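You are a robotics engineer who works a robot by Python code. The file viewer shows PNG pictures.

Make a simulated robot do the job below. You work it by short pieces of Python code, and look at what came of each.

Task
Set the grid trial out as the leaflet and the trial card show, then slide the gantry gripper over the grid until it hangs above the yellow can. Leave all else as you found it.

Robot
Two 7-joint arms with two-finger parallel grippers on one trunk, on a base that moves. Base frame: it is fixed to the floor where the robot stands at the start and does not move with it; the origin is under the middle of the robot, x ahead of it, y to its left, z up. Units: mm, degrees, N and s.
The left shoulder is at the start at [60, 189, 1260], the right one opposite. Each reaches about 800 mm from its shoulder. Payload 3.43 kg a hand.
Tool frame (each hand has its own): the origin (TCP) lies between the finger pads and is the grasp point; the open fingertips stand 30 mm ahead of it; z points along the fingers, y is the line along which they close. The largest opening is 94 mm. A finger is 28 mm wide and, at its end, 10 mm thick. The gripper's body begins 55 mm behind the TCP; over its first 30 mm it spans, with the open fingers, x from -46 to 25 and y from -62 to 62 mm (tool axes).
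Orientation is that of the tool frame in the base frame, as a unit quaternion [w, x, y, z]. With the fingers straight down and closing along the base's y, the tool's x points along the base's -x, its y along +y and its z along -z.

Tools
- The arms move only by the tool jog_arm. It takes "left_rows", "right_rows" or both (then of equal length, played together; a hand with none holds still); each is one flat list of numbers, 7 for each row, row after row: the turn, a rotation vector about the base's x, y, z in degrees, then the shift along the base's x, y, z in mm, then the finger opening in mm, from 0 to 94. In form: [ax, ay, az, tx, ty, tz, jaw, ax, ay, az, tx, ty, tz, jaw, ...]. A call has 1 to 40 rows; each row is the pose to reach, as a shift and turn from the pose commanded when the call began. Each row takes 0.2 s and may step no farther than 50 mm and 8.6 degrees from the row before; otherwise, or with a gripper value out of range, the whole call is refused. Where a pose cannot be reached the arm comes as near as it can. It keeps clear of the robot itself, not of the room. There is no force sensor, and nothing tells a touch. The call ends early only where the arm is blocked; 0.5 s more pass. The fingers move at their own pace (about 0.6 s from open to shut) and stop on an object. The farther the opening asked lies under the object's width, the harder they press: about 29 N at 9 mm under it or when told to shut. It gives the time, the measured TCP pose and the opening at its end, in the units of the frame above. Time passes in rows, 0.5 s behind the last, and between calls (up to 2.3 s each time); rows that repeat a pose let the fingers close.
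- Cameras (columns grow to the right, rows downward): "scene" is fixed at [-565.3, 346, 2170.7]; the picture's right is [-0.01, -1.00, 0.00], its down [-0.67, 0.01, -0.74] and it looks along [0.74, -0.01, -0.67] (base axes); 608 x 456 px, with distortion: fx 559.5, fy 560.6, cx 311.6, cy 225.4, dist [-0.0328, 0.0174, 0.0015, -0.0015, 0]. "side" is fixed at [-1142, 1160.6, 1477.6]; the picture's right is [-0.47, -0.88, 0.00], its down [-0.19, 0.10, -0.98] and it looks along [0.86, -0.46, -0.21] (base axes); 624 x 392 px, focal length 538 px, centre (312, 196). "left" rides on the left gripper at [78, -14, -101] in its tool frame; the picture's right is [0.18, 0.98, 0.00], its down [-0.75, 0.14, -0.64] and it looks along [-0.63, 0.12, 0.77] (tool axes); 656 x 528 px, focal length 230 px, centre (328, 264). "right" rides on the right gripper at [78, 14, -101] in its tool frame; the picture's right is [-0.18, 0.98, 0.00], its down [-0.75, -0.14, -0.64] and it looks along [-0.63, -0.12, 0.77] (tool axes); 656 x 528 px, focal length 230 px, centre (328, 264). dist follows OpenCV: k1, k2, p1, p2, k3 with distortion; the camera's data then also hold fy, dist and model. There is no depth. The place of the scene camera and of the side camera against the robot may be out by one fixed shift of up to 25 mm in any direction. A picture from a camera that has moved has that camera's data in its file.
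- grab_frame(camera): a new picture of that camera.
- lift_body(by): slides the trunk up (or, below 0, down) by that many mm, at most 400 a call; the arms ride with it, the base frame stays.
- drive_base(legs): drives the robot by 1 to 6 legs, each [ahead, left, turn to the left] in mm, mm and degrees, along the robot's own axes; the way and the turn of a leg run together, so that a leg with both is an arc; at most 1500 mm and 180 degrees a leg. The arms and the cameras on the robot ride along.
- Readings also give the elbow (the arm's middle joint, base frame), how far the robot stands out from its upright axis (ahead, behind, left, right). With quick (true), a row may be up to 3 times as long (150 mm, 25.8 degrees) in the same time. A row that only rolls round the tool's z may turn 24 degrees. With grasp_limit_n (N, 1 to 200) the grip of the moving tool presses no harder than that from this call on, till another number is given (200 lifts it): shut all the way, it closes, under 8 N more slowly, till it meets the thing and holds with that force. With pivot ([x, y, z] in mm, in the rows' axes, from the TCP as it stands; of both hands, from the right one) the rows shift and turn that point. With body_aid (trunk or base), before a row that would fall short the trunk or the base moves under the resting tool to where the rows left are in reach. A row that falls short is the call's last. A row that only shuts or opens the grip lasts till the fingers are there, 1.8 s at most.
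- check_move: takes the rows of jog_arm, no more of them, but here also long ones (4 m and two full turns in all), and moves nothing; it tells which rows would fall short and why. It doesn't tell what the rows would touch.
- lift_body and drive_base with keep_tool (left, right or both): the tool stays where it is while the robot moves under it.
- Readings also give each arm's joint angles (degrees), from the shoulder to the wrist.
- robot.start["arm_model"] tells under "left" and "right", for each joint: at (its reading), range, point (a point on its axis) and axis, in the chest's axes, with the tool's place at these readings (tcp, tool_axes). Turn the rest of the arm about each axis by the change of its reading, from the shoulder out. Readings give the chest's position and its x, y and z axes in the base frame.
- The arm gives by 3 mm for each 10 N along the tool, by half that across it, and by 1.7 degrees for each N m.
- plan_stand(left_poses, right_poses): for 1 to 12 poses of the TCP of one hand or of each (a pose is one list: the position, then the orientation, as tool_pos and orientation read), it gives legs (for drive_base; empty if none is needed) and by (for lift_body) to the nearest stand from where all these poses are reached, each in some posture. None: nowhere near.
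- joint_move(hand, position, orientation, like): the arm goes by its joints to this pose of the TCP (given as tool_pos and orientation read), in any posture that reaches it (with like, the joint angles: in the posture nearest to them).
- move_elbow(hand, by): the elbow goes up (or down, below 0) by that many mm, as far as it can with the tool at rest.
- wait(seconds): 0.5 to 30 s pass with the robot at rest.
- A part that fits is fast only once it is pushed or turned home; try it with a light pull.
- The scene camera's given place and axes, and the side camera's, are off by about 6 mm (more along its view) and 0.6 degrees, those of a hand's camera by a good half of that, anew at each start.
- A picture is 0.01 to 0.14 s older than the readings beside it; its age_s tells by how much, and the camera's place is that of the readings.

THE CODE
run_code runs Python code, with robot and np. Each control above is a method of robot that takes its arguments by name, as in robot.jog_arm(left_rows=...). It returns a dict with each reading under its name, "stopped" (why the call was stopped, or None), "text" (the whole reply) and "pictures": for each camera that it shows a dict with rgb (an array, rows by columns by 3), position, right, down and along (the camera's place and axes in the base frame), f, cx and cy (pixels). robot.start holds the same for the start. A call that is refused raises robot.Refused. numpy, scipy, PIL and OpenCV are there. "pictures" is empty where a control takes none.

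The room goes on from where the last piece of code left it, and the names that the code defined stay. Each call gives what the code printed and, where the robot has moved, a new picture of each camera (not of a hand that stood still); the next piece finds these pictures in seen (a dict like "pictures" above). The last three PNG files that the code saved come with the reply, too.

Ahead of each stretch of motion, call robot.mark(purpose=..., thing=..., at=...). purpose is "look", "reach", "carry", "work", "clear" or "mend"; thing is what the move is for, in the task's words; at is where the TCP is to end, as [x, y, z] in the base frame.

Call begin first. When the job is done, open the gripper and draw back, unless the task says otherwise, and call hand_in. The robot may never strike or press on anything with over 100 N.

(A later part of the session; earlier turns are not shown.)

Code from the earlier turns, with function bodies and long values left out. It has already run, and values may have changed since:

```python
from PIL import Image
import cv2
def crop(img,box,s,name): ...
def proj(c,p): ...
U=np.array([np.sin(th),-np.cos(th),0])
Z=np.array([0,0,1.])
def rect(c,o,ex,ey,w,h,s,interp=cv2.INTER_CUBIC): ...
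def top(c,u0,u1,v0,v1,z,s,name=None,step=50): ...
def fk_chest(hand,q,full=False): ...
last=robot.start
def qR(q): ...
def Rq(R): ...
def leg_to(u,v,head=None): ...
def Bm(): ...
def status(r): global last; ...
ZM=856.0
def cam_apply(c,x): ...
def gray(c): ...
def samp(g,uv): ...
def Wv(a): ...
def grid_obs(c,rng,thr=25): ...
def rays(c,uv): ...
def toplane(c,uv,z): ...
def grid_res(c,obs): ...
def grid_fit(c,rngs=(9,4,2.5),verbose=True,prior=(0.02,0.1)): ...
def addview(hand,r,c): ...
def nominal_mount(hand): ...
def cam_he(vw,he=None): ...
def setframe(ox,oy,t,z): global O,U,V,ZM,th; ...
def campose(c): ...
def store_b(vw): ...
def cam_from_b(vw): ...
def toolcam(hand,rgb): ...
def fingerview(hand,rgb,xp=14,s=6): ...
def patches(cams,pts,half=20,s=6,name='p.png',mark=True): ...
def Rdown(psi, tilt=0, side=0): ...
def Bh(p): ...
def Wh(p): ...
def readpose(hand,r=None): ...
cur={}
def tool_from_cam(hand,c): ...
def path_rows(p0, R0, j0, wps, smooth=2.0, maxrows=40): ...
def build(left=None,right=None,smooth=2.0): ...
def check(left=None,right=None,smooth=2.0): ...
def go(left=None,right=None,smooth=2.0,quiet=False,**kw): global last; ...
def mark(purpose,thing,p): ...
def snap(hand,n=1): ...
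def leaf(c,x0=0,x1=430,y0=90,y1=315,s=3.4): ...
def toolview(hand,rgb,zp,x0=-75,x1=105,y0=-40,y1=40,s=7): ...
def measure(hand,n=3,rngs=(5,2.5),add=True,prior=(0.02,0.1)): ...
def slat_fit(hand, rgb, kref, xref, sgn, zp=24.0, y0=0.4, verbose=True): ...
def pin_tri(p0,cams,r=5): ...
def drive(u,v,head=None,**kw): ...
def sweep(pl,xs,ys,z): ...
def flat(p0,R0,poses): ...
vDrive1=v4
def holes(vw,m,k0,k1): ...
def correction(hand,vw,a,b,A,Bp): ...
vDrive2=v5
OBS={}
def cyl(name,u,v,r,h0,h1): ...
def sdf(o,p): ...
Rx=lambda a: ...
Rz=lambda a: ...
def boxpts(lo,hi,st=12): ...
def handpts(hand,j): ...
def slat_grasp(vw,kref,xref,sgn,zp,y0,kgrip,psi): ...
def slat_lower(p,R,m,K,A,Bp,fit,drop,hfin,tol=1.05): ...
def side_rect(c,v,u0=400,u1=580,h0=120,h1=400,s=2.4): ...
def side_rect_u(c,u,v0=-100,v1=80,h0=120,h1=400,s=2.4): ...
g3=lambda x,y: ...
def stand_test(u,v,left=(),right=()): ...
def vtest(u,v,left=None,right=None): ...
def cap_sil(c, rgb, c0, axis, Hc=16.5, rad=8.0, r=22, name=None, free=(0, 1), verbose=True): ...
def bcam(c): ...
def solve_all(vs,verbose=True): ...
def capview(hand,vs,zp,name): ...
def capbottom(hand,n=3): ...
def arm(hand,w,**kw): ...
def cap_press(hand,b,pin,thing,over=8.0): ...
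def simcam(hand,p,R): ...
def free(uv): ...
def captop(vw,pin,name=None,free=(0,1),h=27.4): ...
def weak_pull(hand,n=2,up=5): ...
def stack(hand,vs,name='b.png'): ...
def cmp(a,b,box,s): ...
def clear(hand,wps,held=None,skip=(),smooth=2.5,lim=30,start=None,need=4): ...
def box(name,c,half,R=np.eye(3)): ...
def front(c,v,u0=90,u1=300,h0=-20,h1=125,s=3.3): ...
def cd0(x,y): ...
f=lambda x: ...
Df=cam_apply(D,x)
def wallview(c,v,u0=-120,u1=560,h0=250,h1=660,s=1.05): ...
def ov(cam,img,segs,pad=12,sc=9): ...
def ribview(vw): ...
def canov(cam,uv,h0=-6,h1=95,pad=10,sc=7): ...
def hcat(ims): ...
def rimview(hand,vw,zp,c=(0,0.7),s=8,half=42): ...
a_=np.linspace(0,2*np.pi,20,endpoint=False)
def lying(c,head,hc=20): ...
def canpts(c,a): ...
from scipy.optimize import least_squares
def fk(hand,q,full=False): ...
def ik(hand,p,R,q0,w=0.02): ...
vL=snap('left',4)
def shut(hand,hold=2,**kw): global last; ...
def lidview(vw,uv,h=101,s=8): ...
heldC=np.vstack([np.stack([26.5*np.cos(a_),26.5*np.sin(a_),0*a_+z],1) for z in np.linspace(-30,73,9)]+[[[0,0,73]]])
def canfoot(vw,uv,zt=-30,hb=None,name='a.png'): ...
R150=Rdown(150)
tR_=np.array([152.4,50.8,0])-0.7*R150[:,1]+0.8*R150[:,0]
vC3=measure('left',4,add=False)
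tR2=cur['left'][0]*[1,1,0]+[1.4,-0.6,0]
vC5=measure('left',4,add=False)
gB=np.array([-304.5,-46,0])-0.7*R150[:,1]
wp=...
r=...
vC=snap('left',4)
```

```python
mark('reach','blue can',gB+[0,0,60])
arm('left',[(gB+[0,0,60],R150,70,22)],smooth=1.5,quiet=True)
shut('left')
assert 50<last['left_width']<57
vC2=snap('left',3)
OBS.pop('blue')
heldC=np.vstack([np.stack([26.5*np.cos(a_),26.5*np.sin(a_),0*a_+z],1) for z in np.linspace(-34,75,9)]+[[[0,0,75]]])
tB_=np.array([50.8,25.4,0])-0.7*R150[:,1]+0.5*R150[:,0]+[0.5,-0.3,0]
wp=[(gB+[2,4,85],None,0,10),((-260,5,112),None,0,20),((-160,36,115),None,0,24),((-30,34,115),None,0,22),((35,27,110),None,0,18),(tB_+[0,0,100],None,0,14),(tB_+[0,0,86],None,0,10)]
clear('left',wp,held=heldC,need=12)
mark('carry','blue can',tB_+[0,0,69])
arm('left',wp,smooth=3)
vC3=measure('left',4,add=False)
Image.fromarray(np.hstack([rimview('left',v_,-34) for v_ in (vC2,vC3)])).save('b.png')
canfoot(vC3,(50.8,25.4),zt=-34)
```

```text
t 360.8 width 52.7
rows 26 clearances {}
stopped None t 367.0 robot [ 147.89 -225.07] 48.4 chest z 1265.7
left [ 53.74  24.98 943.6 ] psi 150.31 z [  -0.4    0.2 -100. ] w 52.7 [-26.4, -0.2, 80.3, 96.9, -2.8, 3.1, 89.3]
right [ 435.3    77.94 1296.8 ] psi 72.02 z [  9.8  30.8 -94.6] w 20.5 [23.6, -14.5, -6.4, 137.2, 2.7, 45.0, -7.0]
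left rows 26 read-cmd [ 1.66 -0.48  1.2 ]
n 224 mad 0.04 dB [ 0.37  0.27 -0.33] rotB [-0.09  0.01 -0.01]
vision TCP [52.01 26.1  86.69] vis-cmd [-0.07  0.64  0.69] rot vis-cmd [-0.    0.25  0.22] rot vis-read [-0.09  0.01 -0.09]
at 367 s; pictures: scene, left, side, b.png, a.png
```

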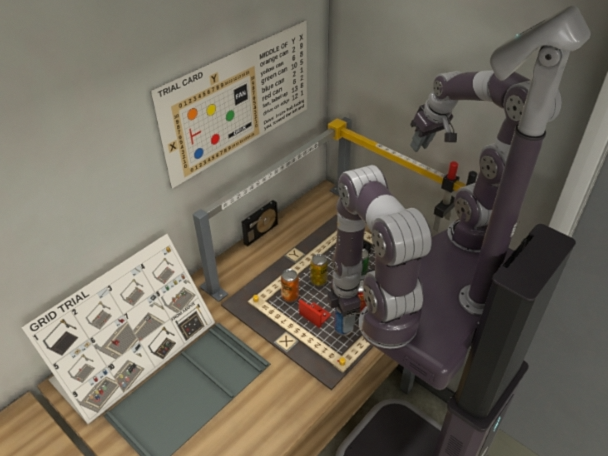

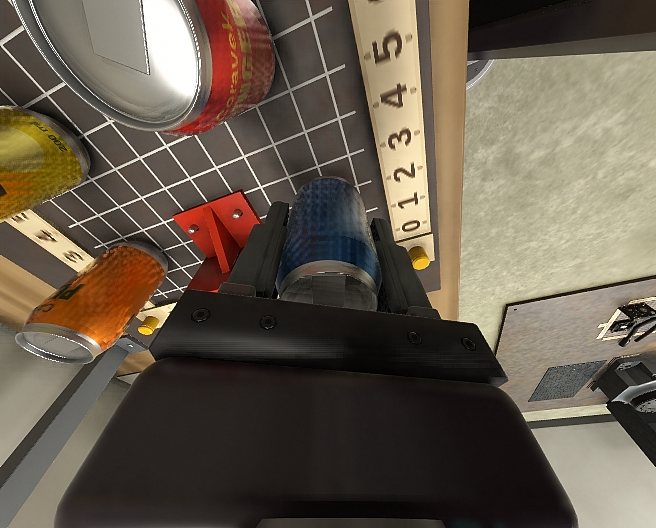

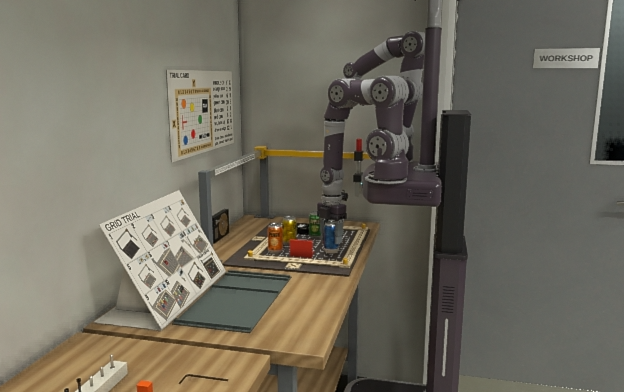

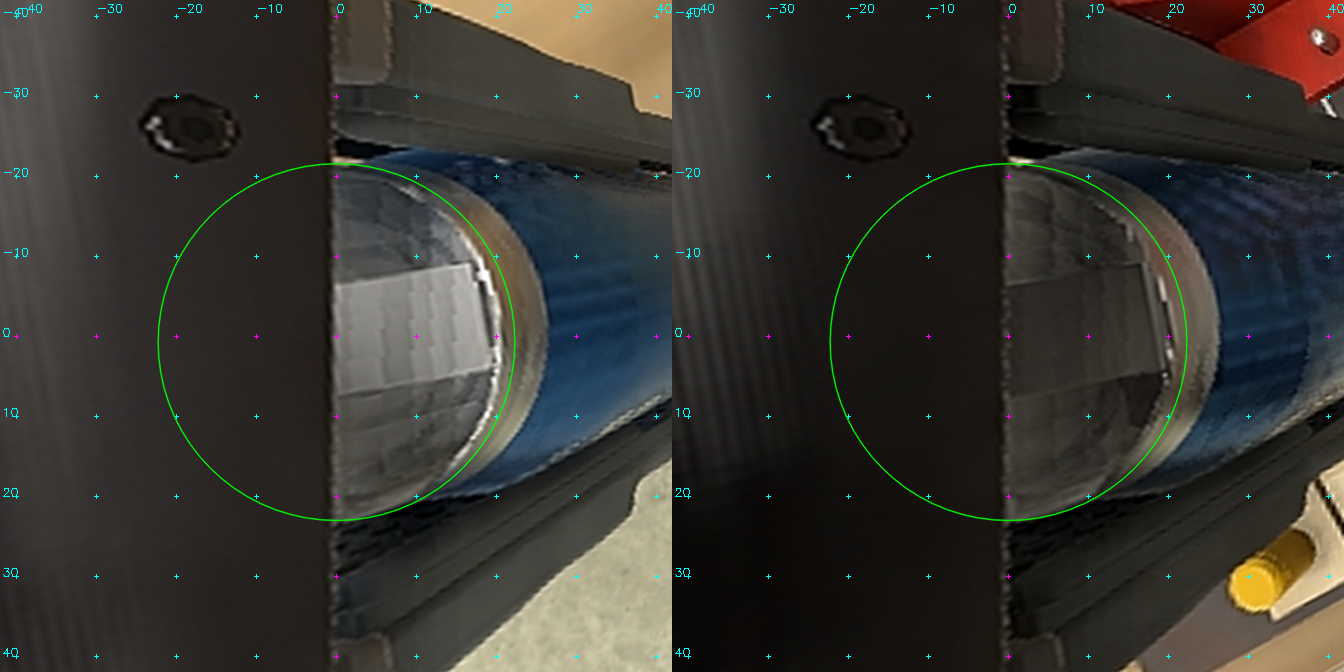

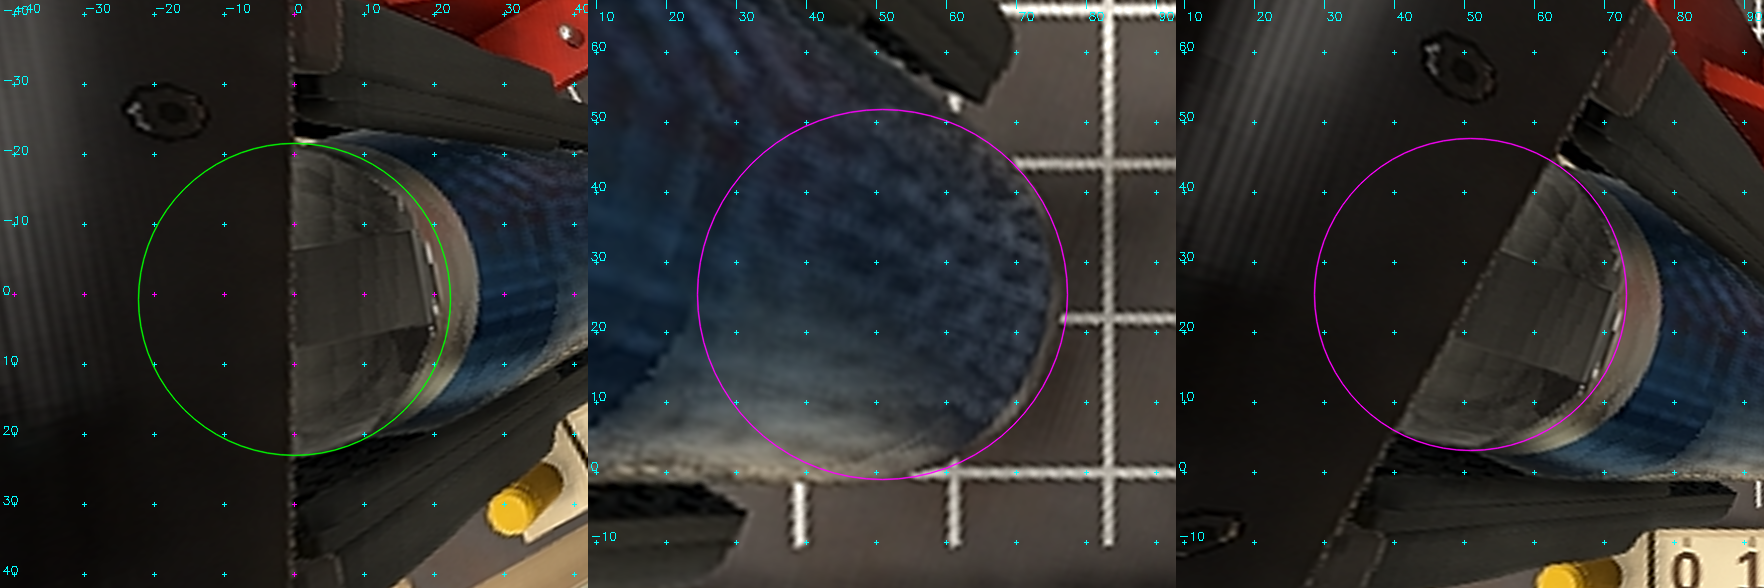

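```python
tB2=cur['left'][0]*[1,1,0]+[0.3,-0.3,0]
mark('carry','blue can',tB2+[0,0,68])
arm('left',[(tB2+[0,0,73],None,None,8),(tB2+[0,0,66.8],None,None,4)],smooth=1.0)
vC4=measure('left',3,add=False)
mark('clear','blue can',tB2+[0,0,68])
arm('left',[(None,None,72)],smooth=0.5,quiet=True)
vC5=measure('left',4,add=False);canfoot(vC5,(50.8,25.4),zt=-35,hb=0,name='a.png')
cyl('blue',50.8,25.4,26.5,0,103)
vr=snap('right',8);s=snap('scene',8)
Image.fromarray(np.vstack([np.hstack([front(vr['cf'],487),front(s,487)]),np.hstack([front(vC2['cf'],487),front(vL['cf'],487)])])).save('b.png')
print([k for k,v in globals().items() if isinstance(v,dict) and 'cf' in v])
```

```text
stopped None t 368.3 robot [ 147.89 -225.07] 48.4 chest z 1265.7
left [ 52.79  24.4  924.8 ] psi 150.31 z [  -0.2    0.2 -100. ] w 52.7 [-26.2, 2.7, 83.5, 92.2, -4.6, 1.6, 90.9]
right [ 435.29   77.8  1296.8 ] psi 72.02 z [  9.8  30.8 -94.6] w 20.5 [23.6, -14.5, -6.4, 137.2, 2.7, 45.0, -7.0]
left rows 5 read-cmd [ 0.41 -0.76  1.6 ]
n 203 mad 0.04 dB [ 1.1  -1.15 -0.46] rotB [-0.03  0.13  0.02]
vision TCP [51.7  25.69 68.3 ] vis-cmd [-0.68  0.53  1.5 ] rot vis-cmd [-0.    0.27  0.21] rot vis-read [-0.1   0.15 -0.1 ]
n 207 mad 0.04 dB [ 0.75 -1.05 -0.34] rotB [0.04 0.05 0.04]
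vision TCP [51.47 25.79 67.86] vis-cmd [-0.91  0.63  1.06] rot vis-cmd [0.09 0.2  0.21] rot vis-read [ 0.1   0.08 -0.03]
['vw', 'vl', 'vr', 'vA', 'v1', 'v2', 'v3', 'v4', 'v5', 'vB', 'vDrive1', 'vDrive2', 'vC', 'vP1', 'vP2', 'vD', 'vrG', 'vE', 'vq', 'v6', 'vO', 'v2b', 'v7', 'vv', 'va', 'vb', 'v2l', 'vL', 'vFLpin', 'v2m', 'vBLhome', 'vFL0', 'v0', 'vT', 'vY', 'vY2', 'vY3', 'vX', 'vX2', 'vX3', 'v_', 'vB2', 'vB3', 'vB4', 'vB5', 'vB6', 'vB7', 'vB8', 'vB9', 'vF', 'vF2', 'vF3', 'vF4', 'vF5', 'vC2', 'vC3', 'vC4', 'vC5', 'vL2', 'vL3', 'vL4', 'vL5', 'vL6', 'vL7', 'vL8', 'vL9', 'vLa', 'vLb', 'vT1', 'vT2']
at 369 s; pictures: scene, left, side, a.png, b.png
```

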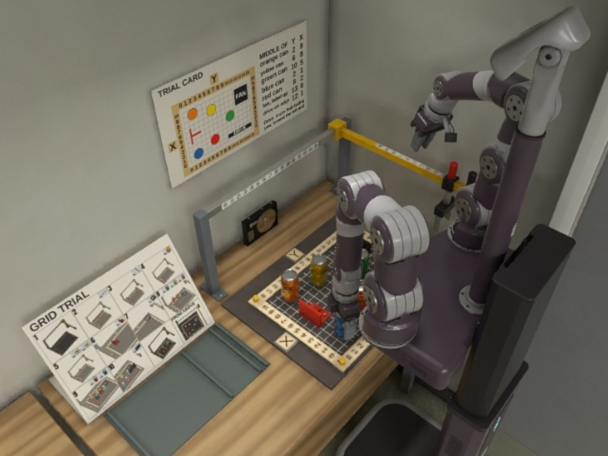

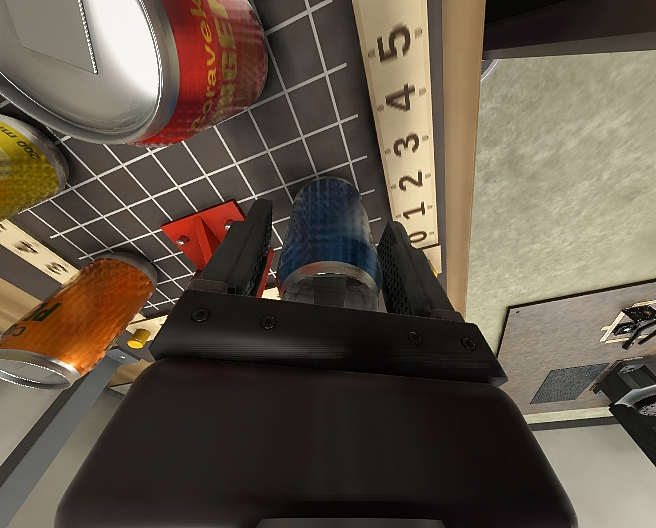

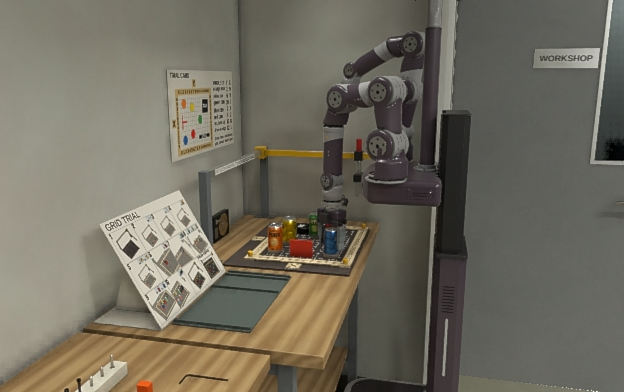

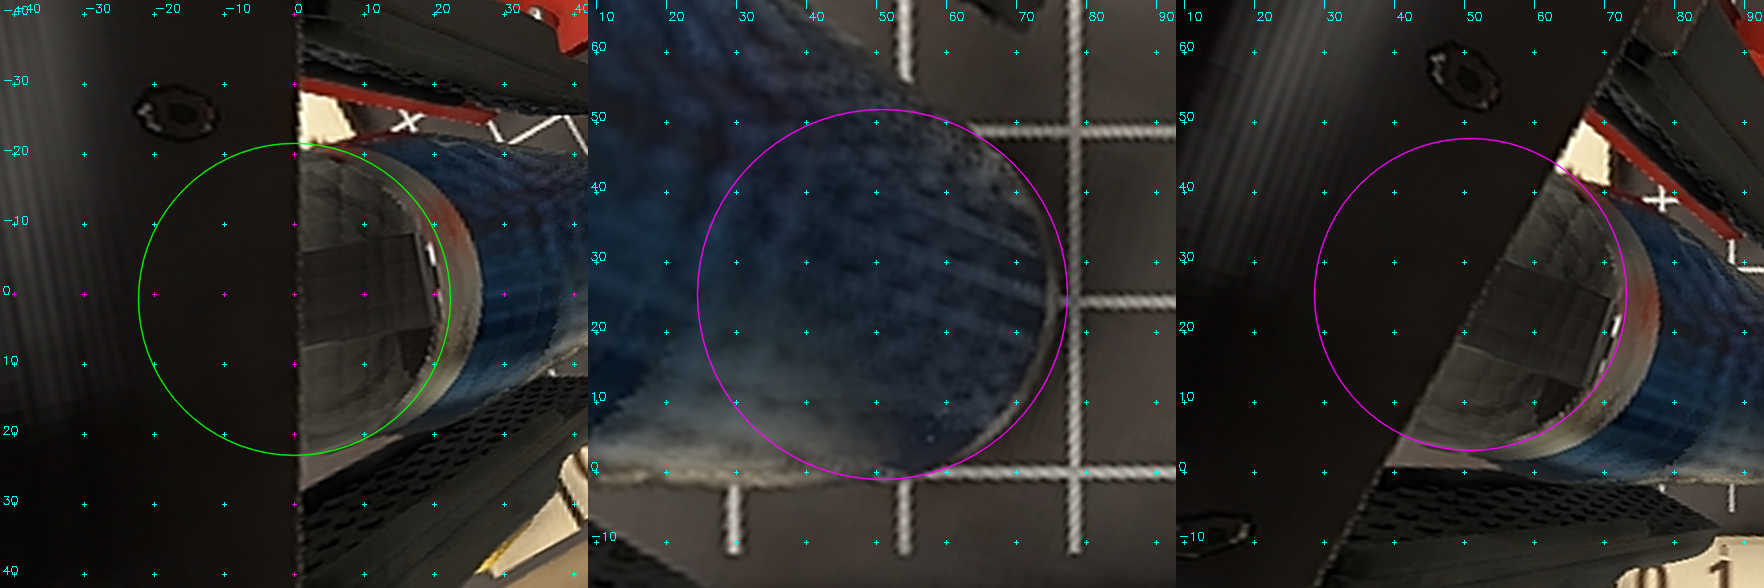

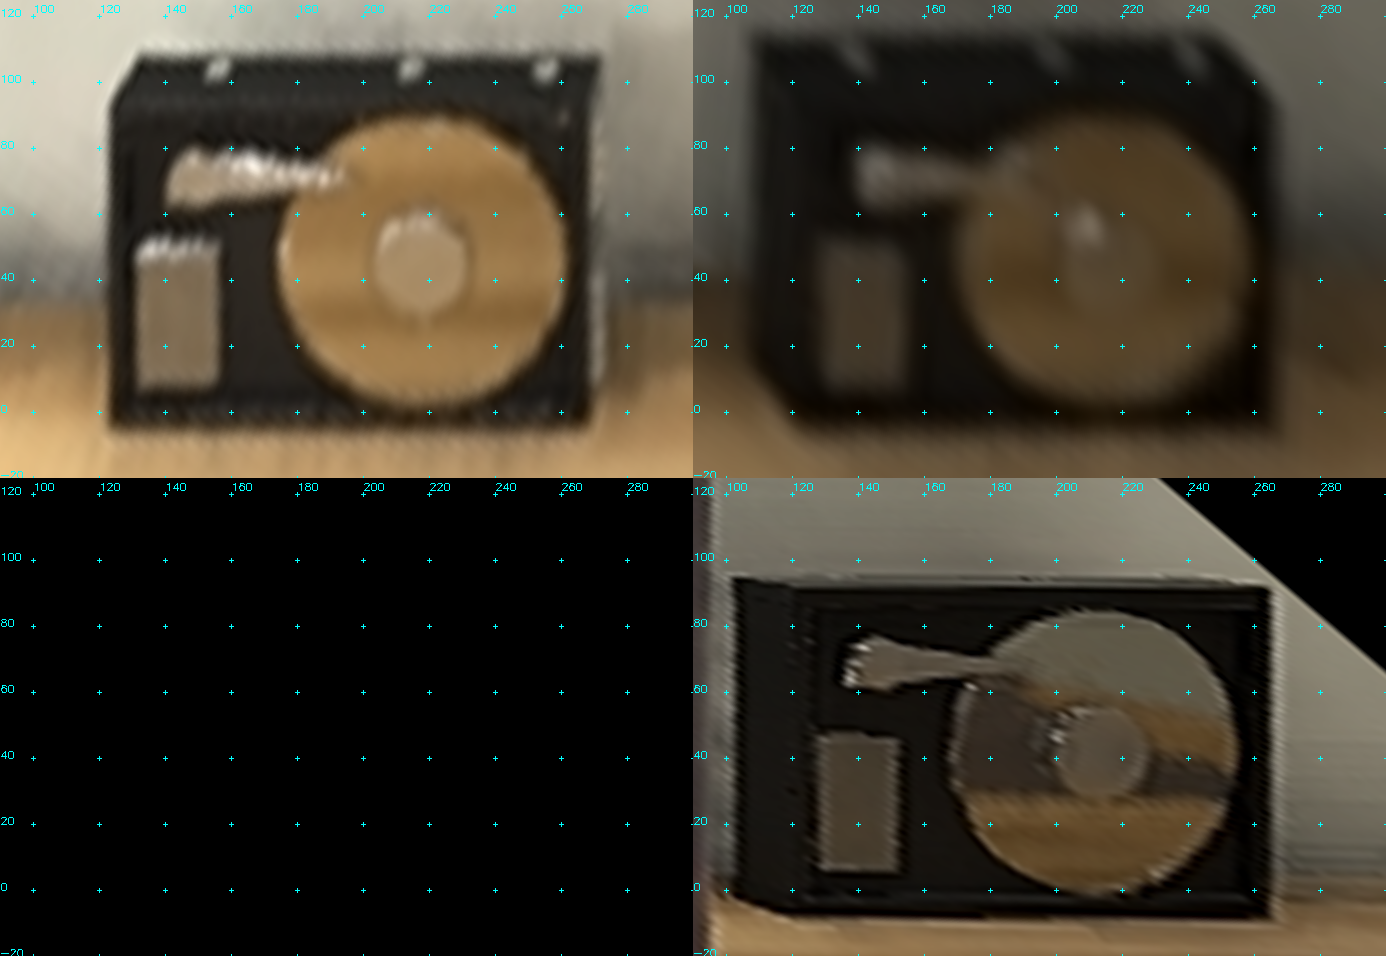

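```python
def armclear(hand,wps,start=None,q0=None,skip=(),every=2,rad=(62,58,55,48,48),show=True,lim=70):
    q=np.array(last[hand+'_joint angles'] if q0 is None else q0,float);out={};qs=[]
    pl=path_rows(*(start or cur[hand]),wps,2.5)
    for i,(p,R,j) in enumerate(pl):
        if i%every and i<len(pl)-1:continue
        q,e=ik(hand,p,R,q);qs.append((i+1,q.round().astype(int).tolist(),round(float(e),1)))
        _,_,P_=fk(hand,q,True)
        for a,b,r_ in zip((1,2,3,4,5),(2,3,4,5,6),rad):
            pts=np.linspace(P_[a],P_[b],8)
            for k,o in OBS.items():
                if k in skip:continue
                d_=sdf(o,pts).min()-r_
                if d_<out.get(k,(lim,))[0]:out[k]=(round(float(d_)),i+1,'link%d'%a)
    if show:print(qs[::max(1,len(qs)//6)],qs[-1])
    print('arm clearances',out);return q
wl=[(tB2+[0,0,146],None,72,28),((-20,40,185),None,60,40),((-190,70,215),Rdown(135),40,40)]
clear('left',wl,need=6);r=check(wl)
box('drive',(193.5,496,43.3),(73.5,9.2,50.8))
RD=lambda ph:Rdown(180,0,ph)
pre=np.array([196,438,136.])
wr=[((385,130,390),Rdown(95,10),30,40),((290,255,250),Rdown(160,0,18),50,40),((210,385,170),RD(38),60,36),(pre,RD(40),60,25)]
clear('right',wr+[((196,483,82),RD(40),58,20)],need=-10)
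q=armclear('right',wr+[((196,483,82),RD(40),58,20)])
r=check(None,wr+[((196,483,82),RD(40),58,20)])
Image.fromarray(np.hstack([top(c_,100,290,460,545,ZM+94,5,step=10) for c_ in (vr['cf'],s)])).save('a.png')
for v_ in (vDrive1,vDrive2):print(Bh(v_['cf']['position']))
Image.fromarray(np.vstack([top(v_['cf'],100,290,460,545,ZM+94,6,step=10) for v_ in (vDrive1,vDrive2)])).save('b.png')
```

```text
rows 12 clearances {('hand', 'blue'): (9.0, 3)}
12 every row is in reach
rows 25 clearances {('hand', 'rail'): (18.3, 20), ('hand', 'drive'): (4.3, 24), ('hand', 'wallB'): (6.8, 25)}
[(1, [22, -14, -6, 137, 2, 44, -7], 0.0), (5, [8, 2, -2, 130, 2, 40, -20], 0.0), (9, [-4, 15, 3, 123, -11, 26, -28], 0.0), (13, [-11, 29, 9, 111, -35, 17, -26], 0.0), (17, [-16, 31, 48, 65, -75, 11, 1], 0.0), (21, [-16, 59, 31, 48, -73, 11, -4], 0.0), (25, [-15, 82, 7, 46, -55, 12, -24], 0.0)] (25, [-15, 82, 7, 46, -55, 12, -24], 0.0)
arm clearances {'rail': (29, 25, 'link5')}
25 every row is in reach
[ 66.51 274.01 158.26]
[ 67.61 276.37 133.36]
at 369 s; pictures: scene, side, a.png, b.png
```

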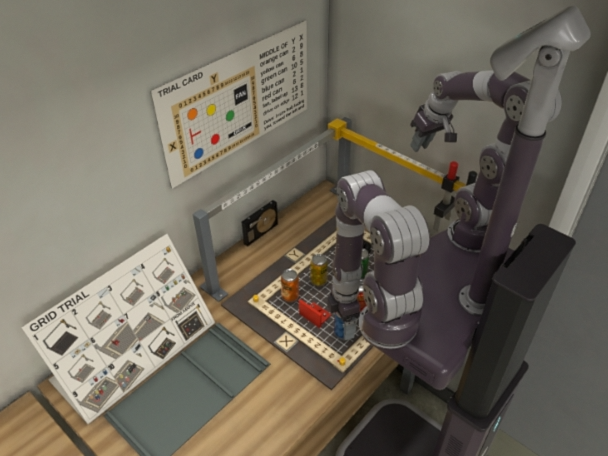

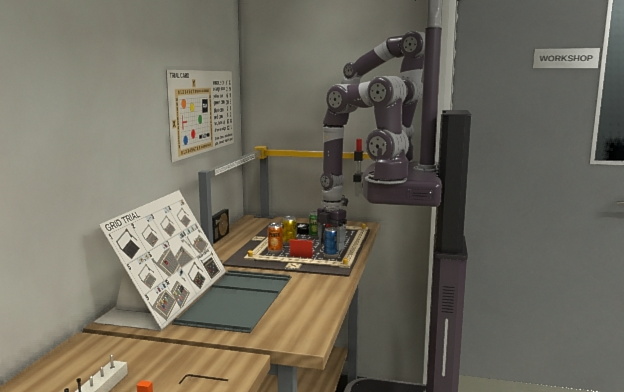

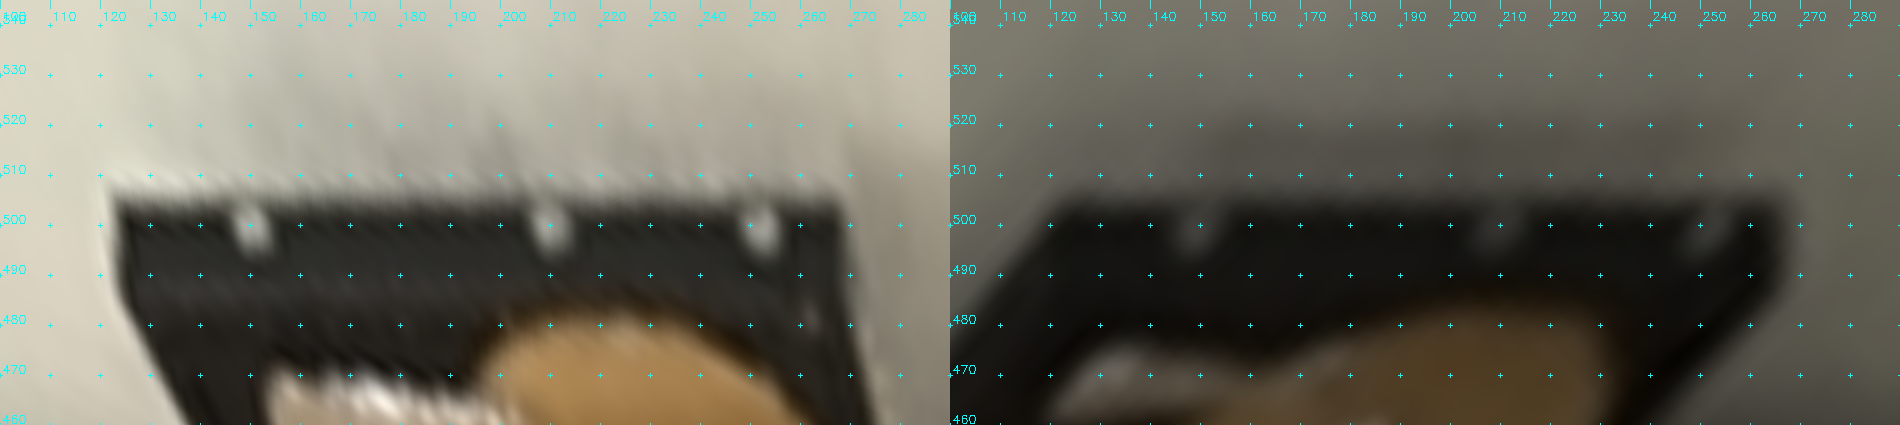

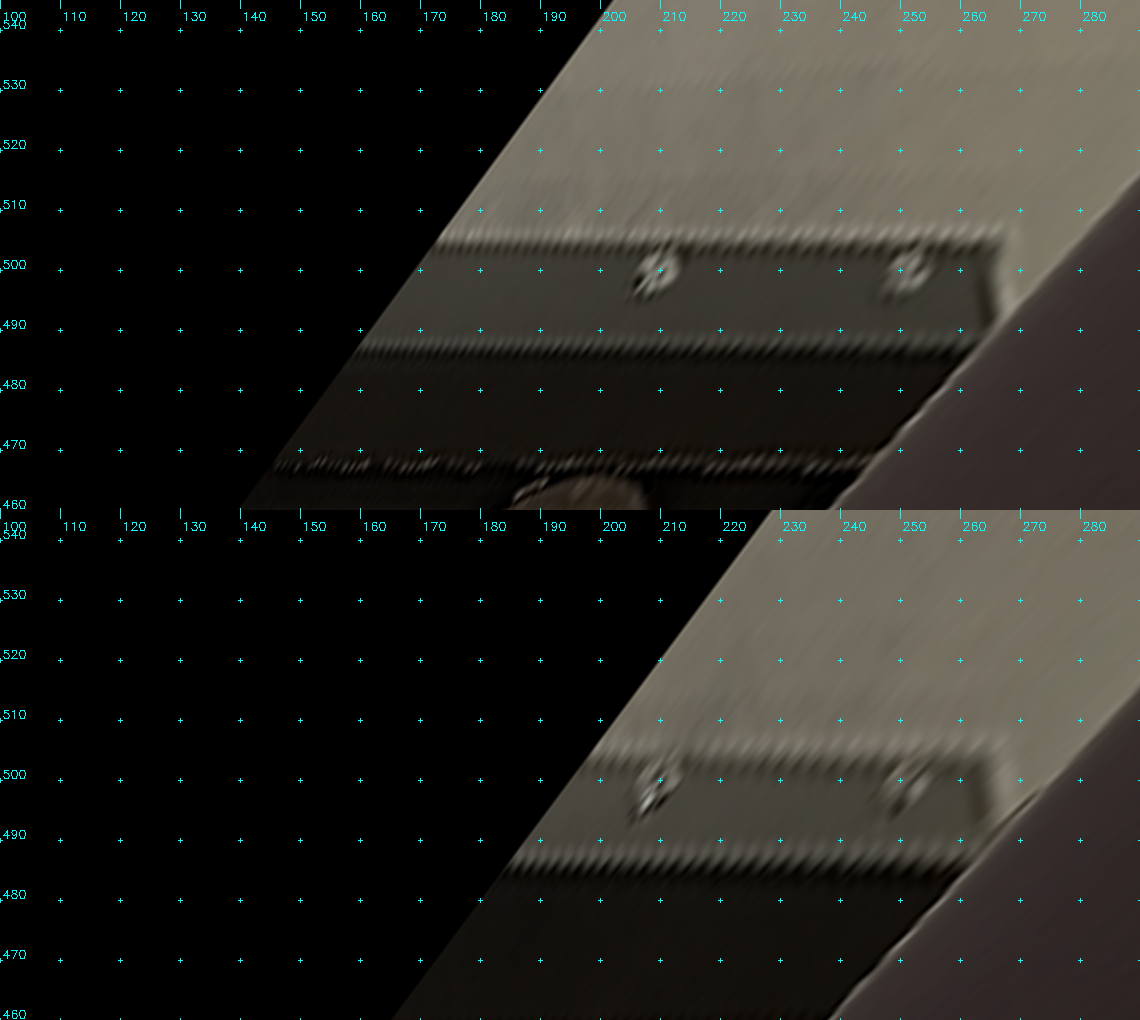

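```python
mark('clear','blue can',(-190,70,215))
arm('left',wl)
mark('reach','drive',pre)
wr=[((385,130,390),Rdown(95,10),30,40),((290,250,250),Rdown(160,0,18),50,40),((212,375,172),RD(38),60,36),(pre,RD(40),60,22)]
clear('right',wr,need=15)
arm('right',wr,grasp_limit_n=200)
vD1=snap('right',6);print(tool_from_cam('right',vD1['cf'])[0])
def drvsegs(O=(486.3,-7.5),th=0,u0=121,u1=267,t=18.3,H=101.5):
    a=np.radians(th);e1=np.array([0,np.cos(a),np.sin(a)]);e2=np.array([0,-np.sin(a),np.cos(a)])
    P_=lambda u,i,j:np.array([u,O[0],O[1]])+i*t*e1+j*H*e2
    return [[P_(u,0,0),P_(u,1,0),P_(u,1,1),P_(u,0,1),P_(u,0,0)] for u in (u0,u1)]+[[P_(u0,i,j),P_(u1,i,j)] for i in (0,1) for j in (0,1)]
Image.fromarray(ov(vD1['cf'],vD1['c']['rgb'],drvsegs(),30,3.5)).save('a.png')
```

```text
stopped None t 372.5 robot [ 147.89 -225.07] 48.4 chest z 1269.5
left [-189.51   68.98 1072.1 ] psi 135.49 z [  -0.2    0.6 -100. ] w 39.9 [32.6, 2.2, 42.8, 113.0, 0.0, 21.8, 12.7]
right [ 435.48   77.44 1296.4 ] psi 72.04 z [ 10.   30.7 -94.6] w 20.5 [23.6, -15.9, -3.3, 136.3, 2.7, 44.1, -7.0]
left rows 12 read-cmd [ 0.49 -1.02  0.7 ]
rows 22 clearances {('hand', 'rail'): (17.6, 21)}
stopped None t 378.0 robot [ 147.89 -225.07] 48.4 chest z 1269.5
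left [-189.21   70.45 1073.  ] psi 135.49 z [   0.     0.4 -100. ] w 39.9 [32.7, 2.1, 42.8, 113.1, 0.1, 21.7, 12.5]
right [198.64 436.7  991.7 ] psi -180.00 z [  0.1  63.8 -77. ] w 59.2 [-16.4, 54.7, 31.3, 54.7, -85.9, 10.7, 8.5]
right rows 22 read-cmd [ 2.64 -1.3  -0.7 ]
[198.42 437.68 135.01]
at 378 s; pictures: scene, right, left, side, a.png
```

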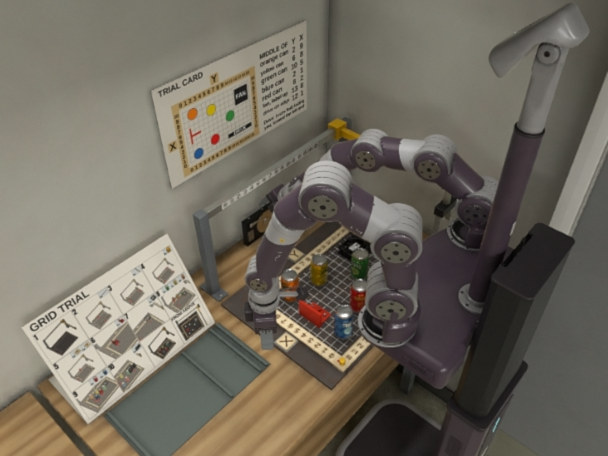

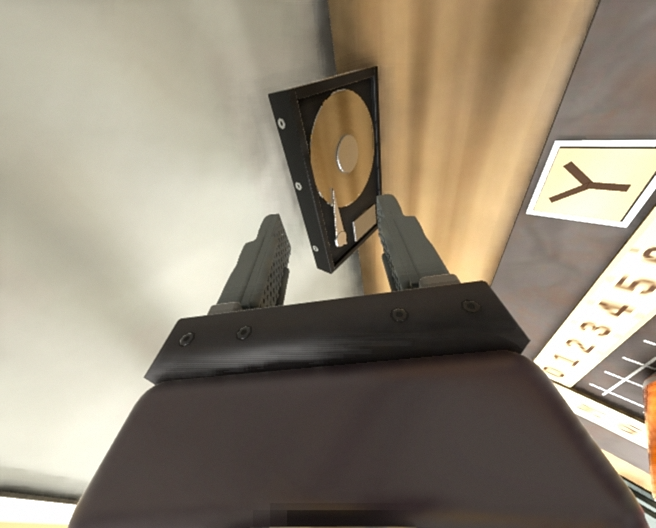

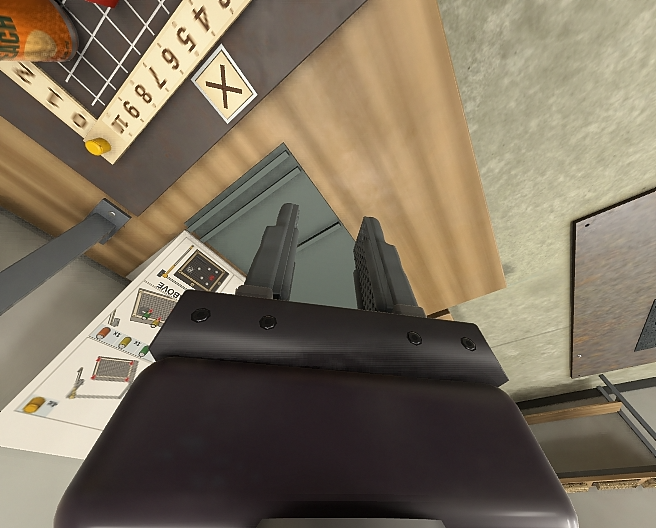

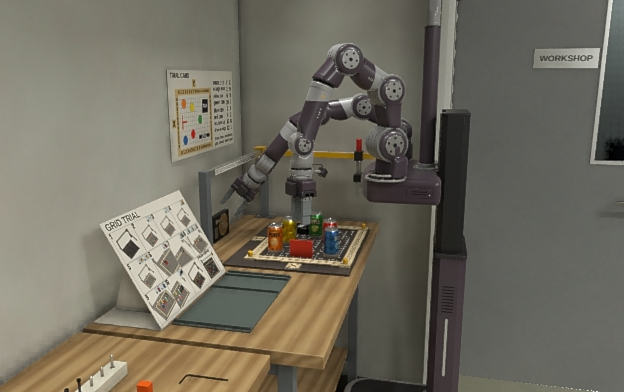

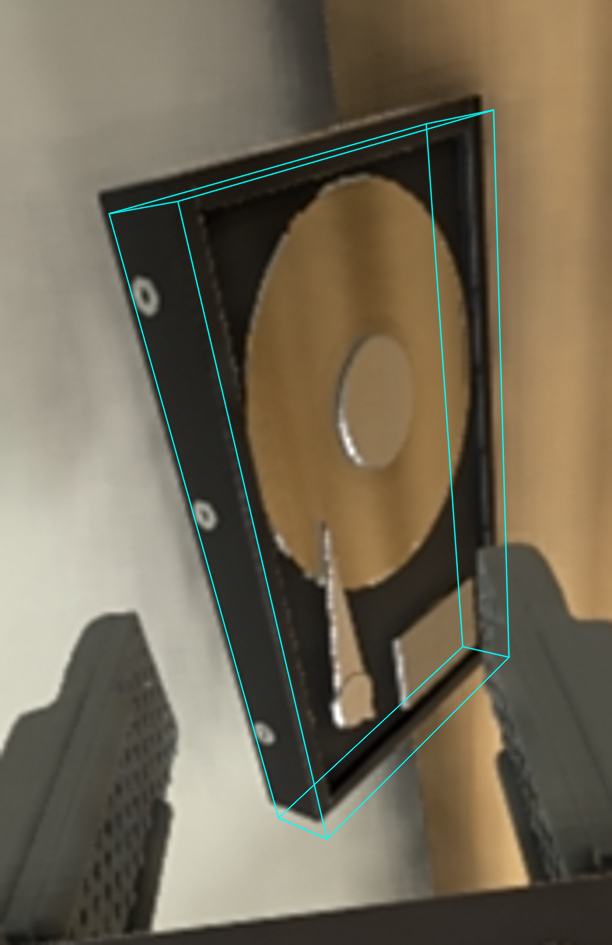

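```python
img=vD1['c']['rgb']
def zoom(img,cx,cy,r=14,s=14,g=0.6):
    a=np.array(Image.fromarray(img).crop((cx-r,cy-r,cx+r,cy+r)).resize((2*r*s,2*r*s),Image.BICUBIC))
    a=np.clip((a/255.)**g*255,0,255).astype(np.uint8)
    for k in range(-r,r):
        x=int((k+r+0.5)*s)
        if (cx+k)%5==0:cv2.line(a,(x,0),(x,8),(0,255,255));cv2.putText(a,str(cx+k),(x-12,20),0,.35,(0,255,255))
        if (cy+k)%5==0:cv2.line(a,(0,x),(8,x),(0,255,255));cv2.putText(a,str(cy+k),(10,x+4),0,.35,(0,255,255))
    return a
Image.fromarray(np.vstack([np.hstack([zoom(img,x,y) for x,y in row]) for row in ([(279,92),(372,70),(325,266)],[(556,142),(530,212),(626,222)])])).save('a.png')
```

```text
at 378 s; pictures: a.png
```

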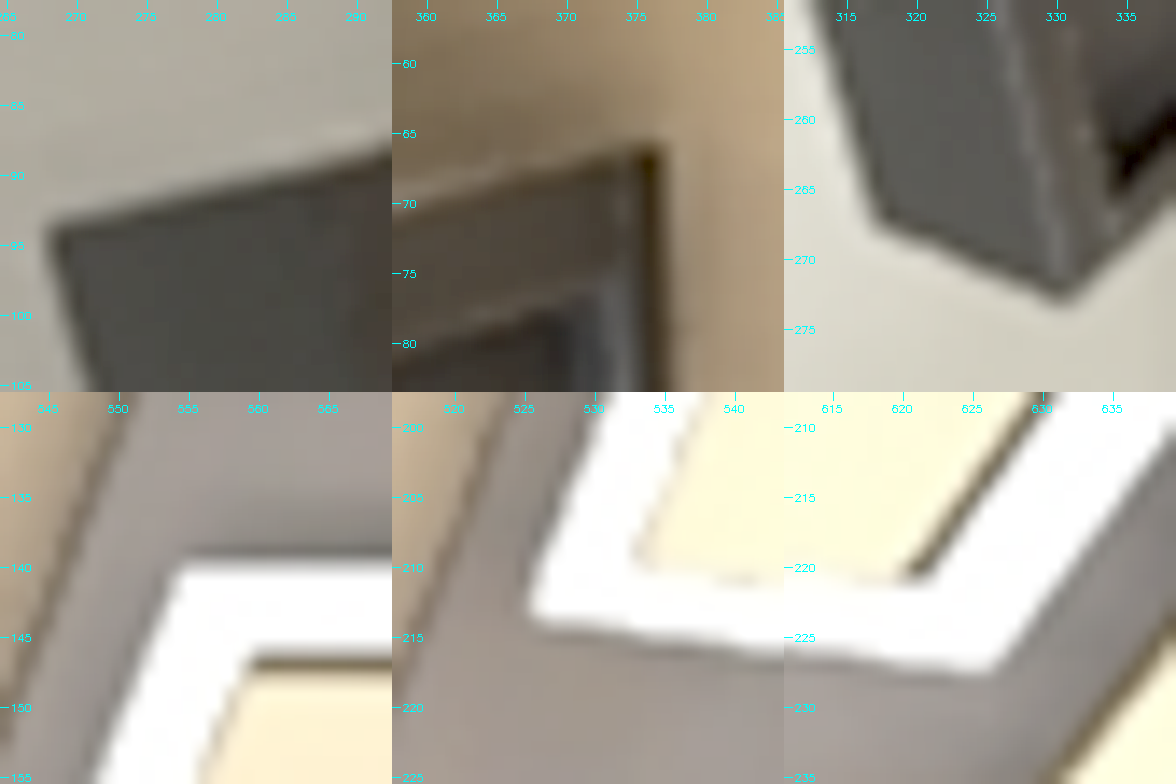

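```python
def shifted(c,d):
    c2=dict(c);c2['position']=np.array(c['position'])+(Wh(d)-Wh((0,0,0)));return c2
sq=[((215.4,362.1,2.3),(554,139.8)),((165.6,362.1,2.3),(525.3,214)),((165.6,312.3,2.3),(626.3,227.6))]
r_=least_squares(lambda d:np.r_[np.concatenate([proj(shifted(vD1['cf'],d),Wh(p))[0]-q for p,q in sq]),0.1*d],np.zeros(3));print(r_.x,r_.fun.round(1))
cD=shifted(vD1['cf'],r_.x);tpD=tool_from_cam('right',cD);print('TCP',tpD[0],'cmd',cur['right'][0])
def fD(x):
    u1,v0,h0,t,L=x;H=101.6
    pts=[((u1,v0+t,h0+H),(267.7,93.6)),((u1,v0,h0),(377.2,65.5)),((u1-L,v0+t,h0+H),(316.8,267.6)),((u1-L,v0,h0+H),(330.6,273.5))]
    return np.r_[np.concatenate([proj(cD,Wh(p))[0]-q for p,q in pts]),0.5*(L-146.5),0.5*(h0+7.7)]
r2=least_squares(fD,[267,486.3,-7.5,18.3,146]);print(r2.x,r2.fun.round(1))
u1,v0,h0,t_,L_=r2.x
Image.fromarray(ov(cD,img,drvsegs((v0,h0),0,u1-L_,u1,t_,101.6)+[[(60,526,-7.7),(330,526,-7.7)]],30,3.0)).save('a.png')
s=snap('scene',8);d=snap('side',8);dd=dict(Df);dd['rgb']=d['rgb']
def wallv(c,v):return rect(c,Wh((-250,v,820)),U,-Z,800,560,0.9)
ims=[]
for v in (529,539,549):
    a=wallv(vr['cf'],v).astype(float).mean(2);b=wallv(s,v).astype(float).mean(2)
    a=a/np.percentile(a,98);b=b/np.percentile(b,98)
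    ims.append(np.clip(np.stack([a,b,b],2)*255,0,255).astype(np.uint8)[180:,60:620])
Image.fromarray(np.hstack(ims)).save('b.png')
```

```text
[-2.46 -1.72 -1.32] [ 0.6  0.1 -0.5 -0.4 -0.2  0.2 -0.2 -0.2 -0.1]
TCP [195.96 435.97 133.7 ] cmd [196. 438. 136.]
[267.6  487.74  -9.85  17.7  145.26] [-0.2 -0.   0.2 -0.1  0.1  0.3 -0.4  0.1 -0.6 -1.1]
at 378 s; pictures: a.png, b.png
```

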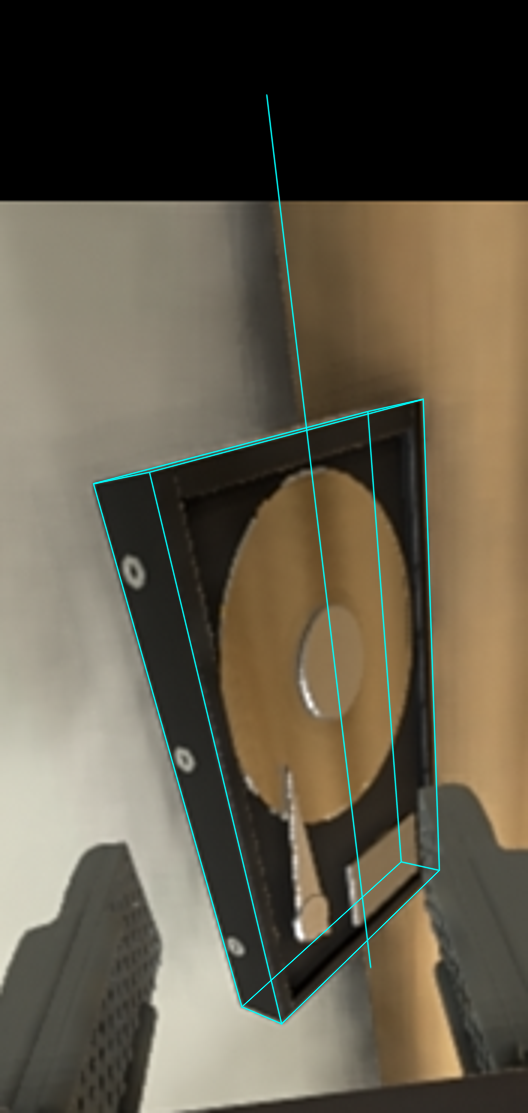

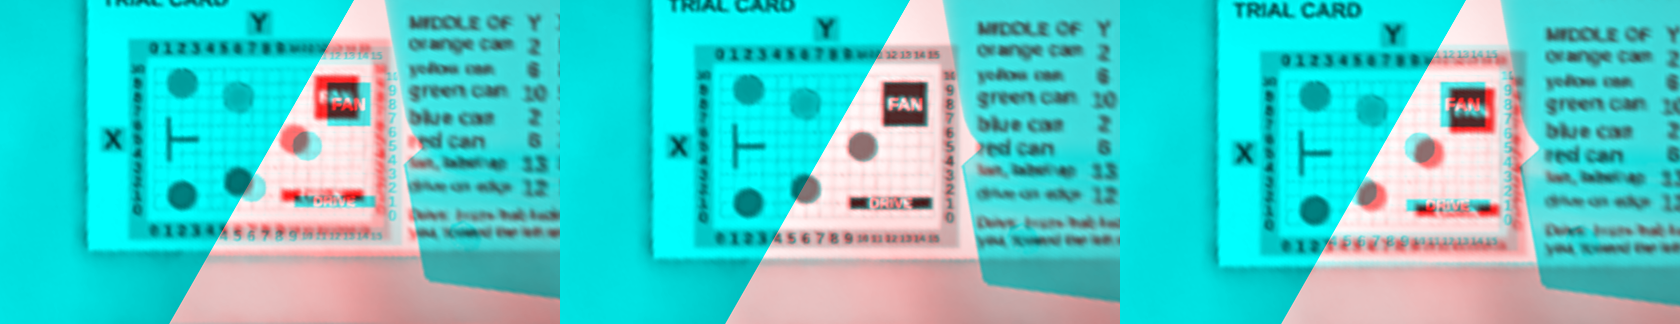

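```python
Oc=np.array([0,489.3,-7.5]);tD=18.;HD=101.6;uG=196.
def tip(th,ph,l,gap,far=None):
    a=np.radians(th);f=np.radians(ph);m=f-a
    e1=np.array([0,np.cos(a),np.sin(a)]);e2=np.array([0,-np.sin(a),np.cos(a)])
    z=np.array([0,np.sin(f),-np.cos(f)]);c=np.array([0,np.cos(f),np.sin(f)])
    w=(tD+l*np.sin(m))/np.cos(m)+gap;far=gap/2 if far is None else far
    p=Oc+HD*e2+tD*e1+(l-30)*z+(far-w/2)*c+[uG,0,0]
    return p,RD(ph),w
pI,RI,wI=tip(0,40,28,8);print(pI,wI)
zI=RI[:,2]
wp=[(pI-38*zI,RI,wI,14),(pI,RI,wI,10)]
clear('right',wp,skip=('drive',),need=2);armclear('right',wp)
mark('reach','drive',pI)
arm('right',wp,smooth=1.5)
vD2=snap('right',6);print(tool_from_cam('right',vD2['cf'])[0])
def cmdcam(hand,vw):
    c=dict(vw['cf']);return shifted(c,cur[hand][0]-tool_from_cam(hand,c)[0])
Image.fromarray(ov(cmdcam('right',vD2),vD2['c']['rgb'],drvsegs((489.3,-7.5),0,122.4,267.6,18,101.6),30,3.0)).save('a.png')
d=snap('side',8);crop(d['rgb'],(190,130,300,260),8,'b.png')
```

```text
[196.   488.02  80.53] 54.99212088094485
rows 9 clearances {('hand', 'rail'): (20.5, 1), ('hand', 'wallB'): (3.0, 9)}
[(1, [-17, 56, 30, 54, -86, 11, 8], 0.0), (3, [-16, 64, 22, 53, -81, 10, 4], 0.0), (5, [-16, 74, 11, 53, -73, 10, -5], 0.0), (7, [-15, 83, 1, 51, -62, 11, -17], 0.0), (9, [-15, 87, -2, 50, -55, 12, -23], 0.0)] (9, [-15, 87, -2, 50, -55, 12, -23], 0.0)
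arm clearances {'rail': (26, 9, 'link5')}
stopped None t 379.9 robot [ 147.89 -225.07] 48.4 chest z 1269.4
left [-189.28   70.52 1073.  ] psi 135.49 z [   0.     0.4 -100. ] w 39.9 [32.7, 2.0, 42.8, 113.2, 0.1, 21.6, 12.5]
right [198.49 487.78 936.9 ] psi -179.94 z [  0.3  63.7 -77.1] w 54.9 [-14.8, 87.9, -5.3, 52.1, -55.7, 11.6, -23.3]
right rows 8 read-cmd [ 2.49 -0.23 -0.03]
[197.74 487.87  80.37]
at 380 s; pictures: scene, right, side, a.png, b.png
```

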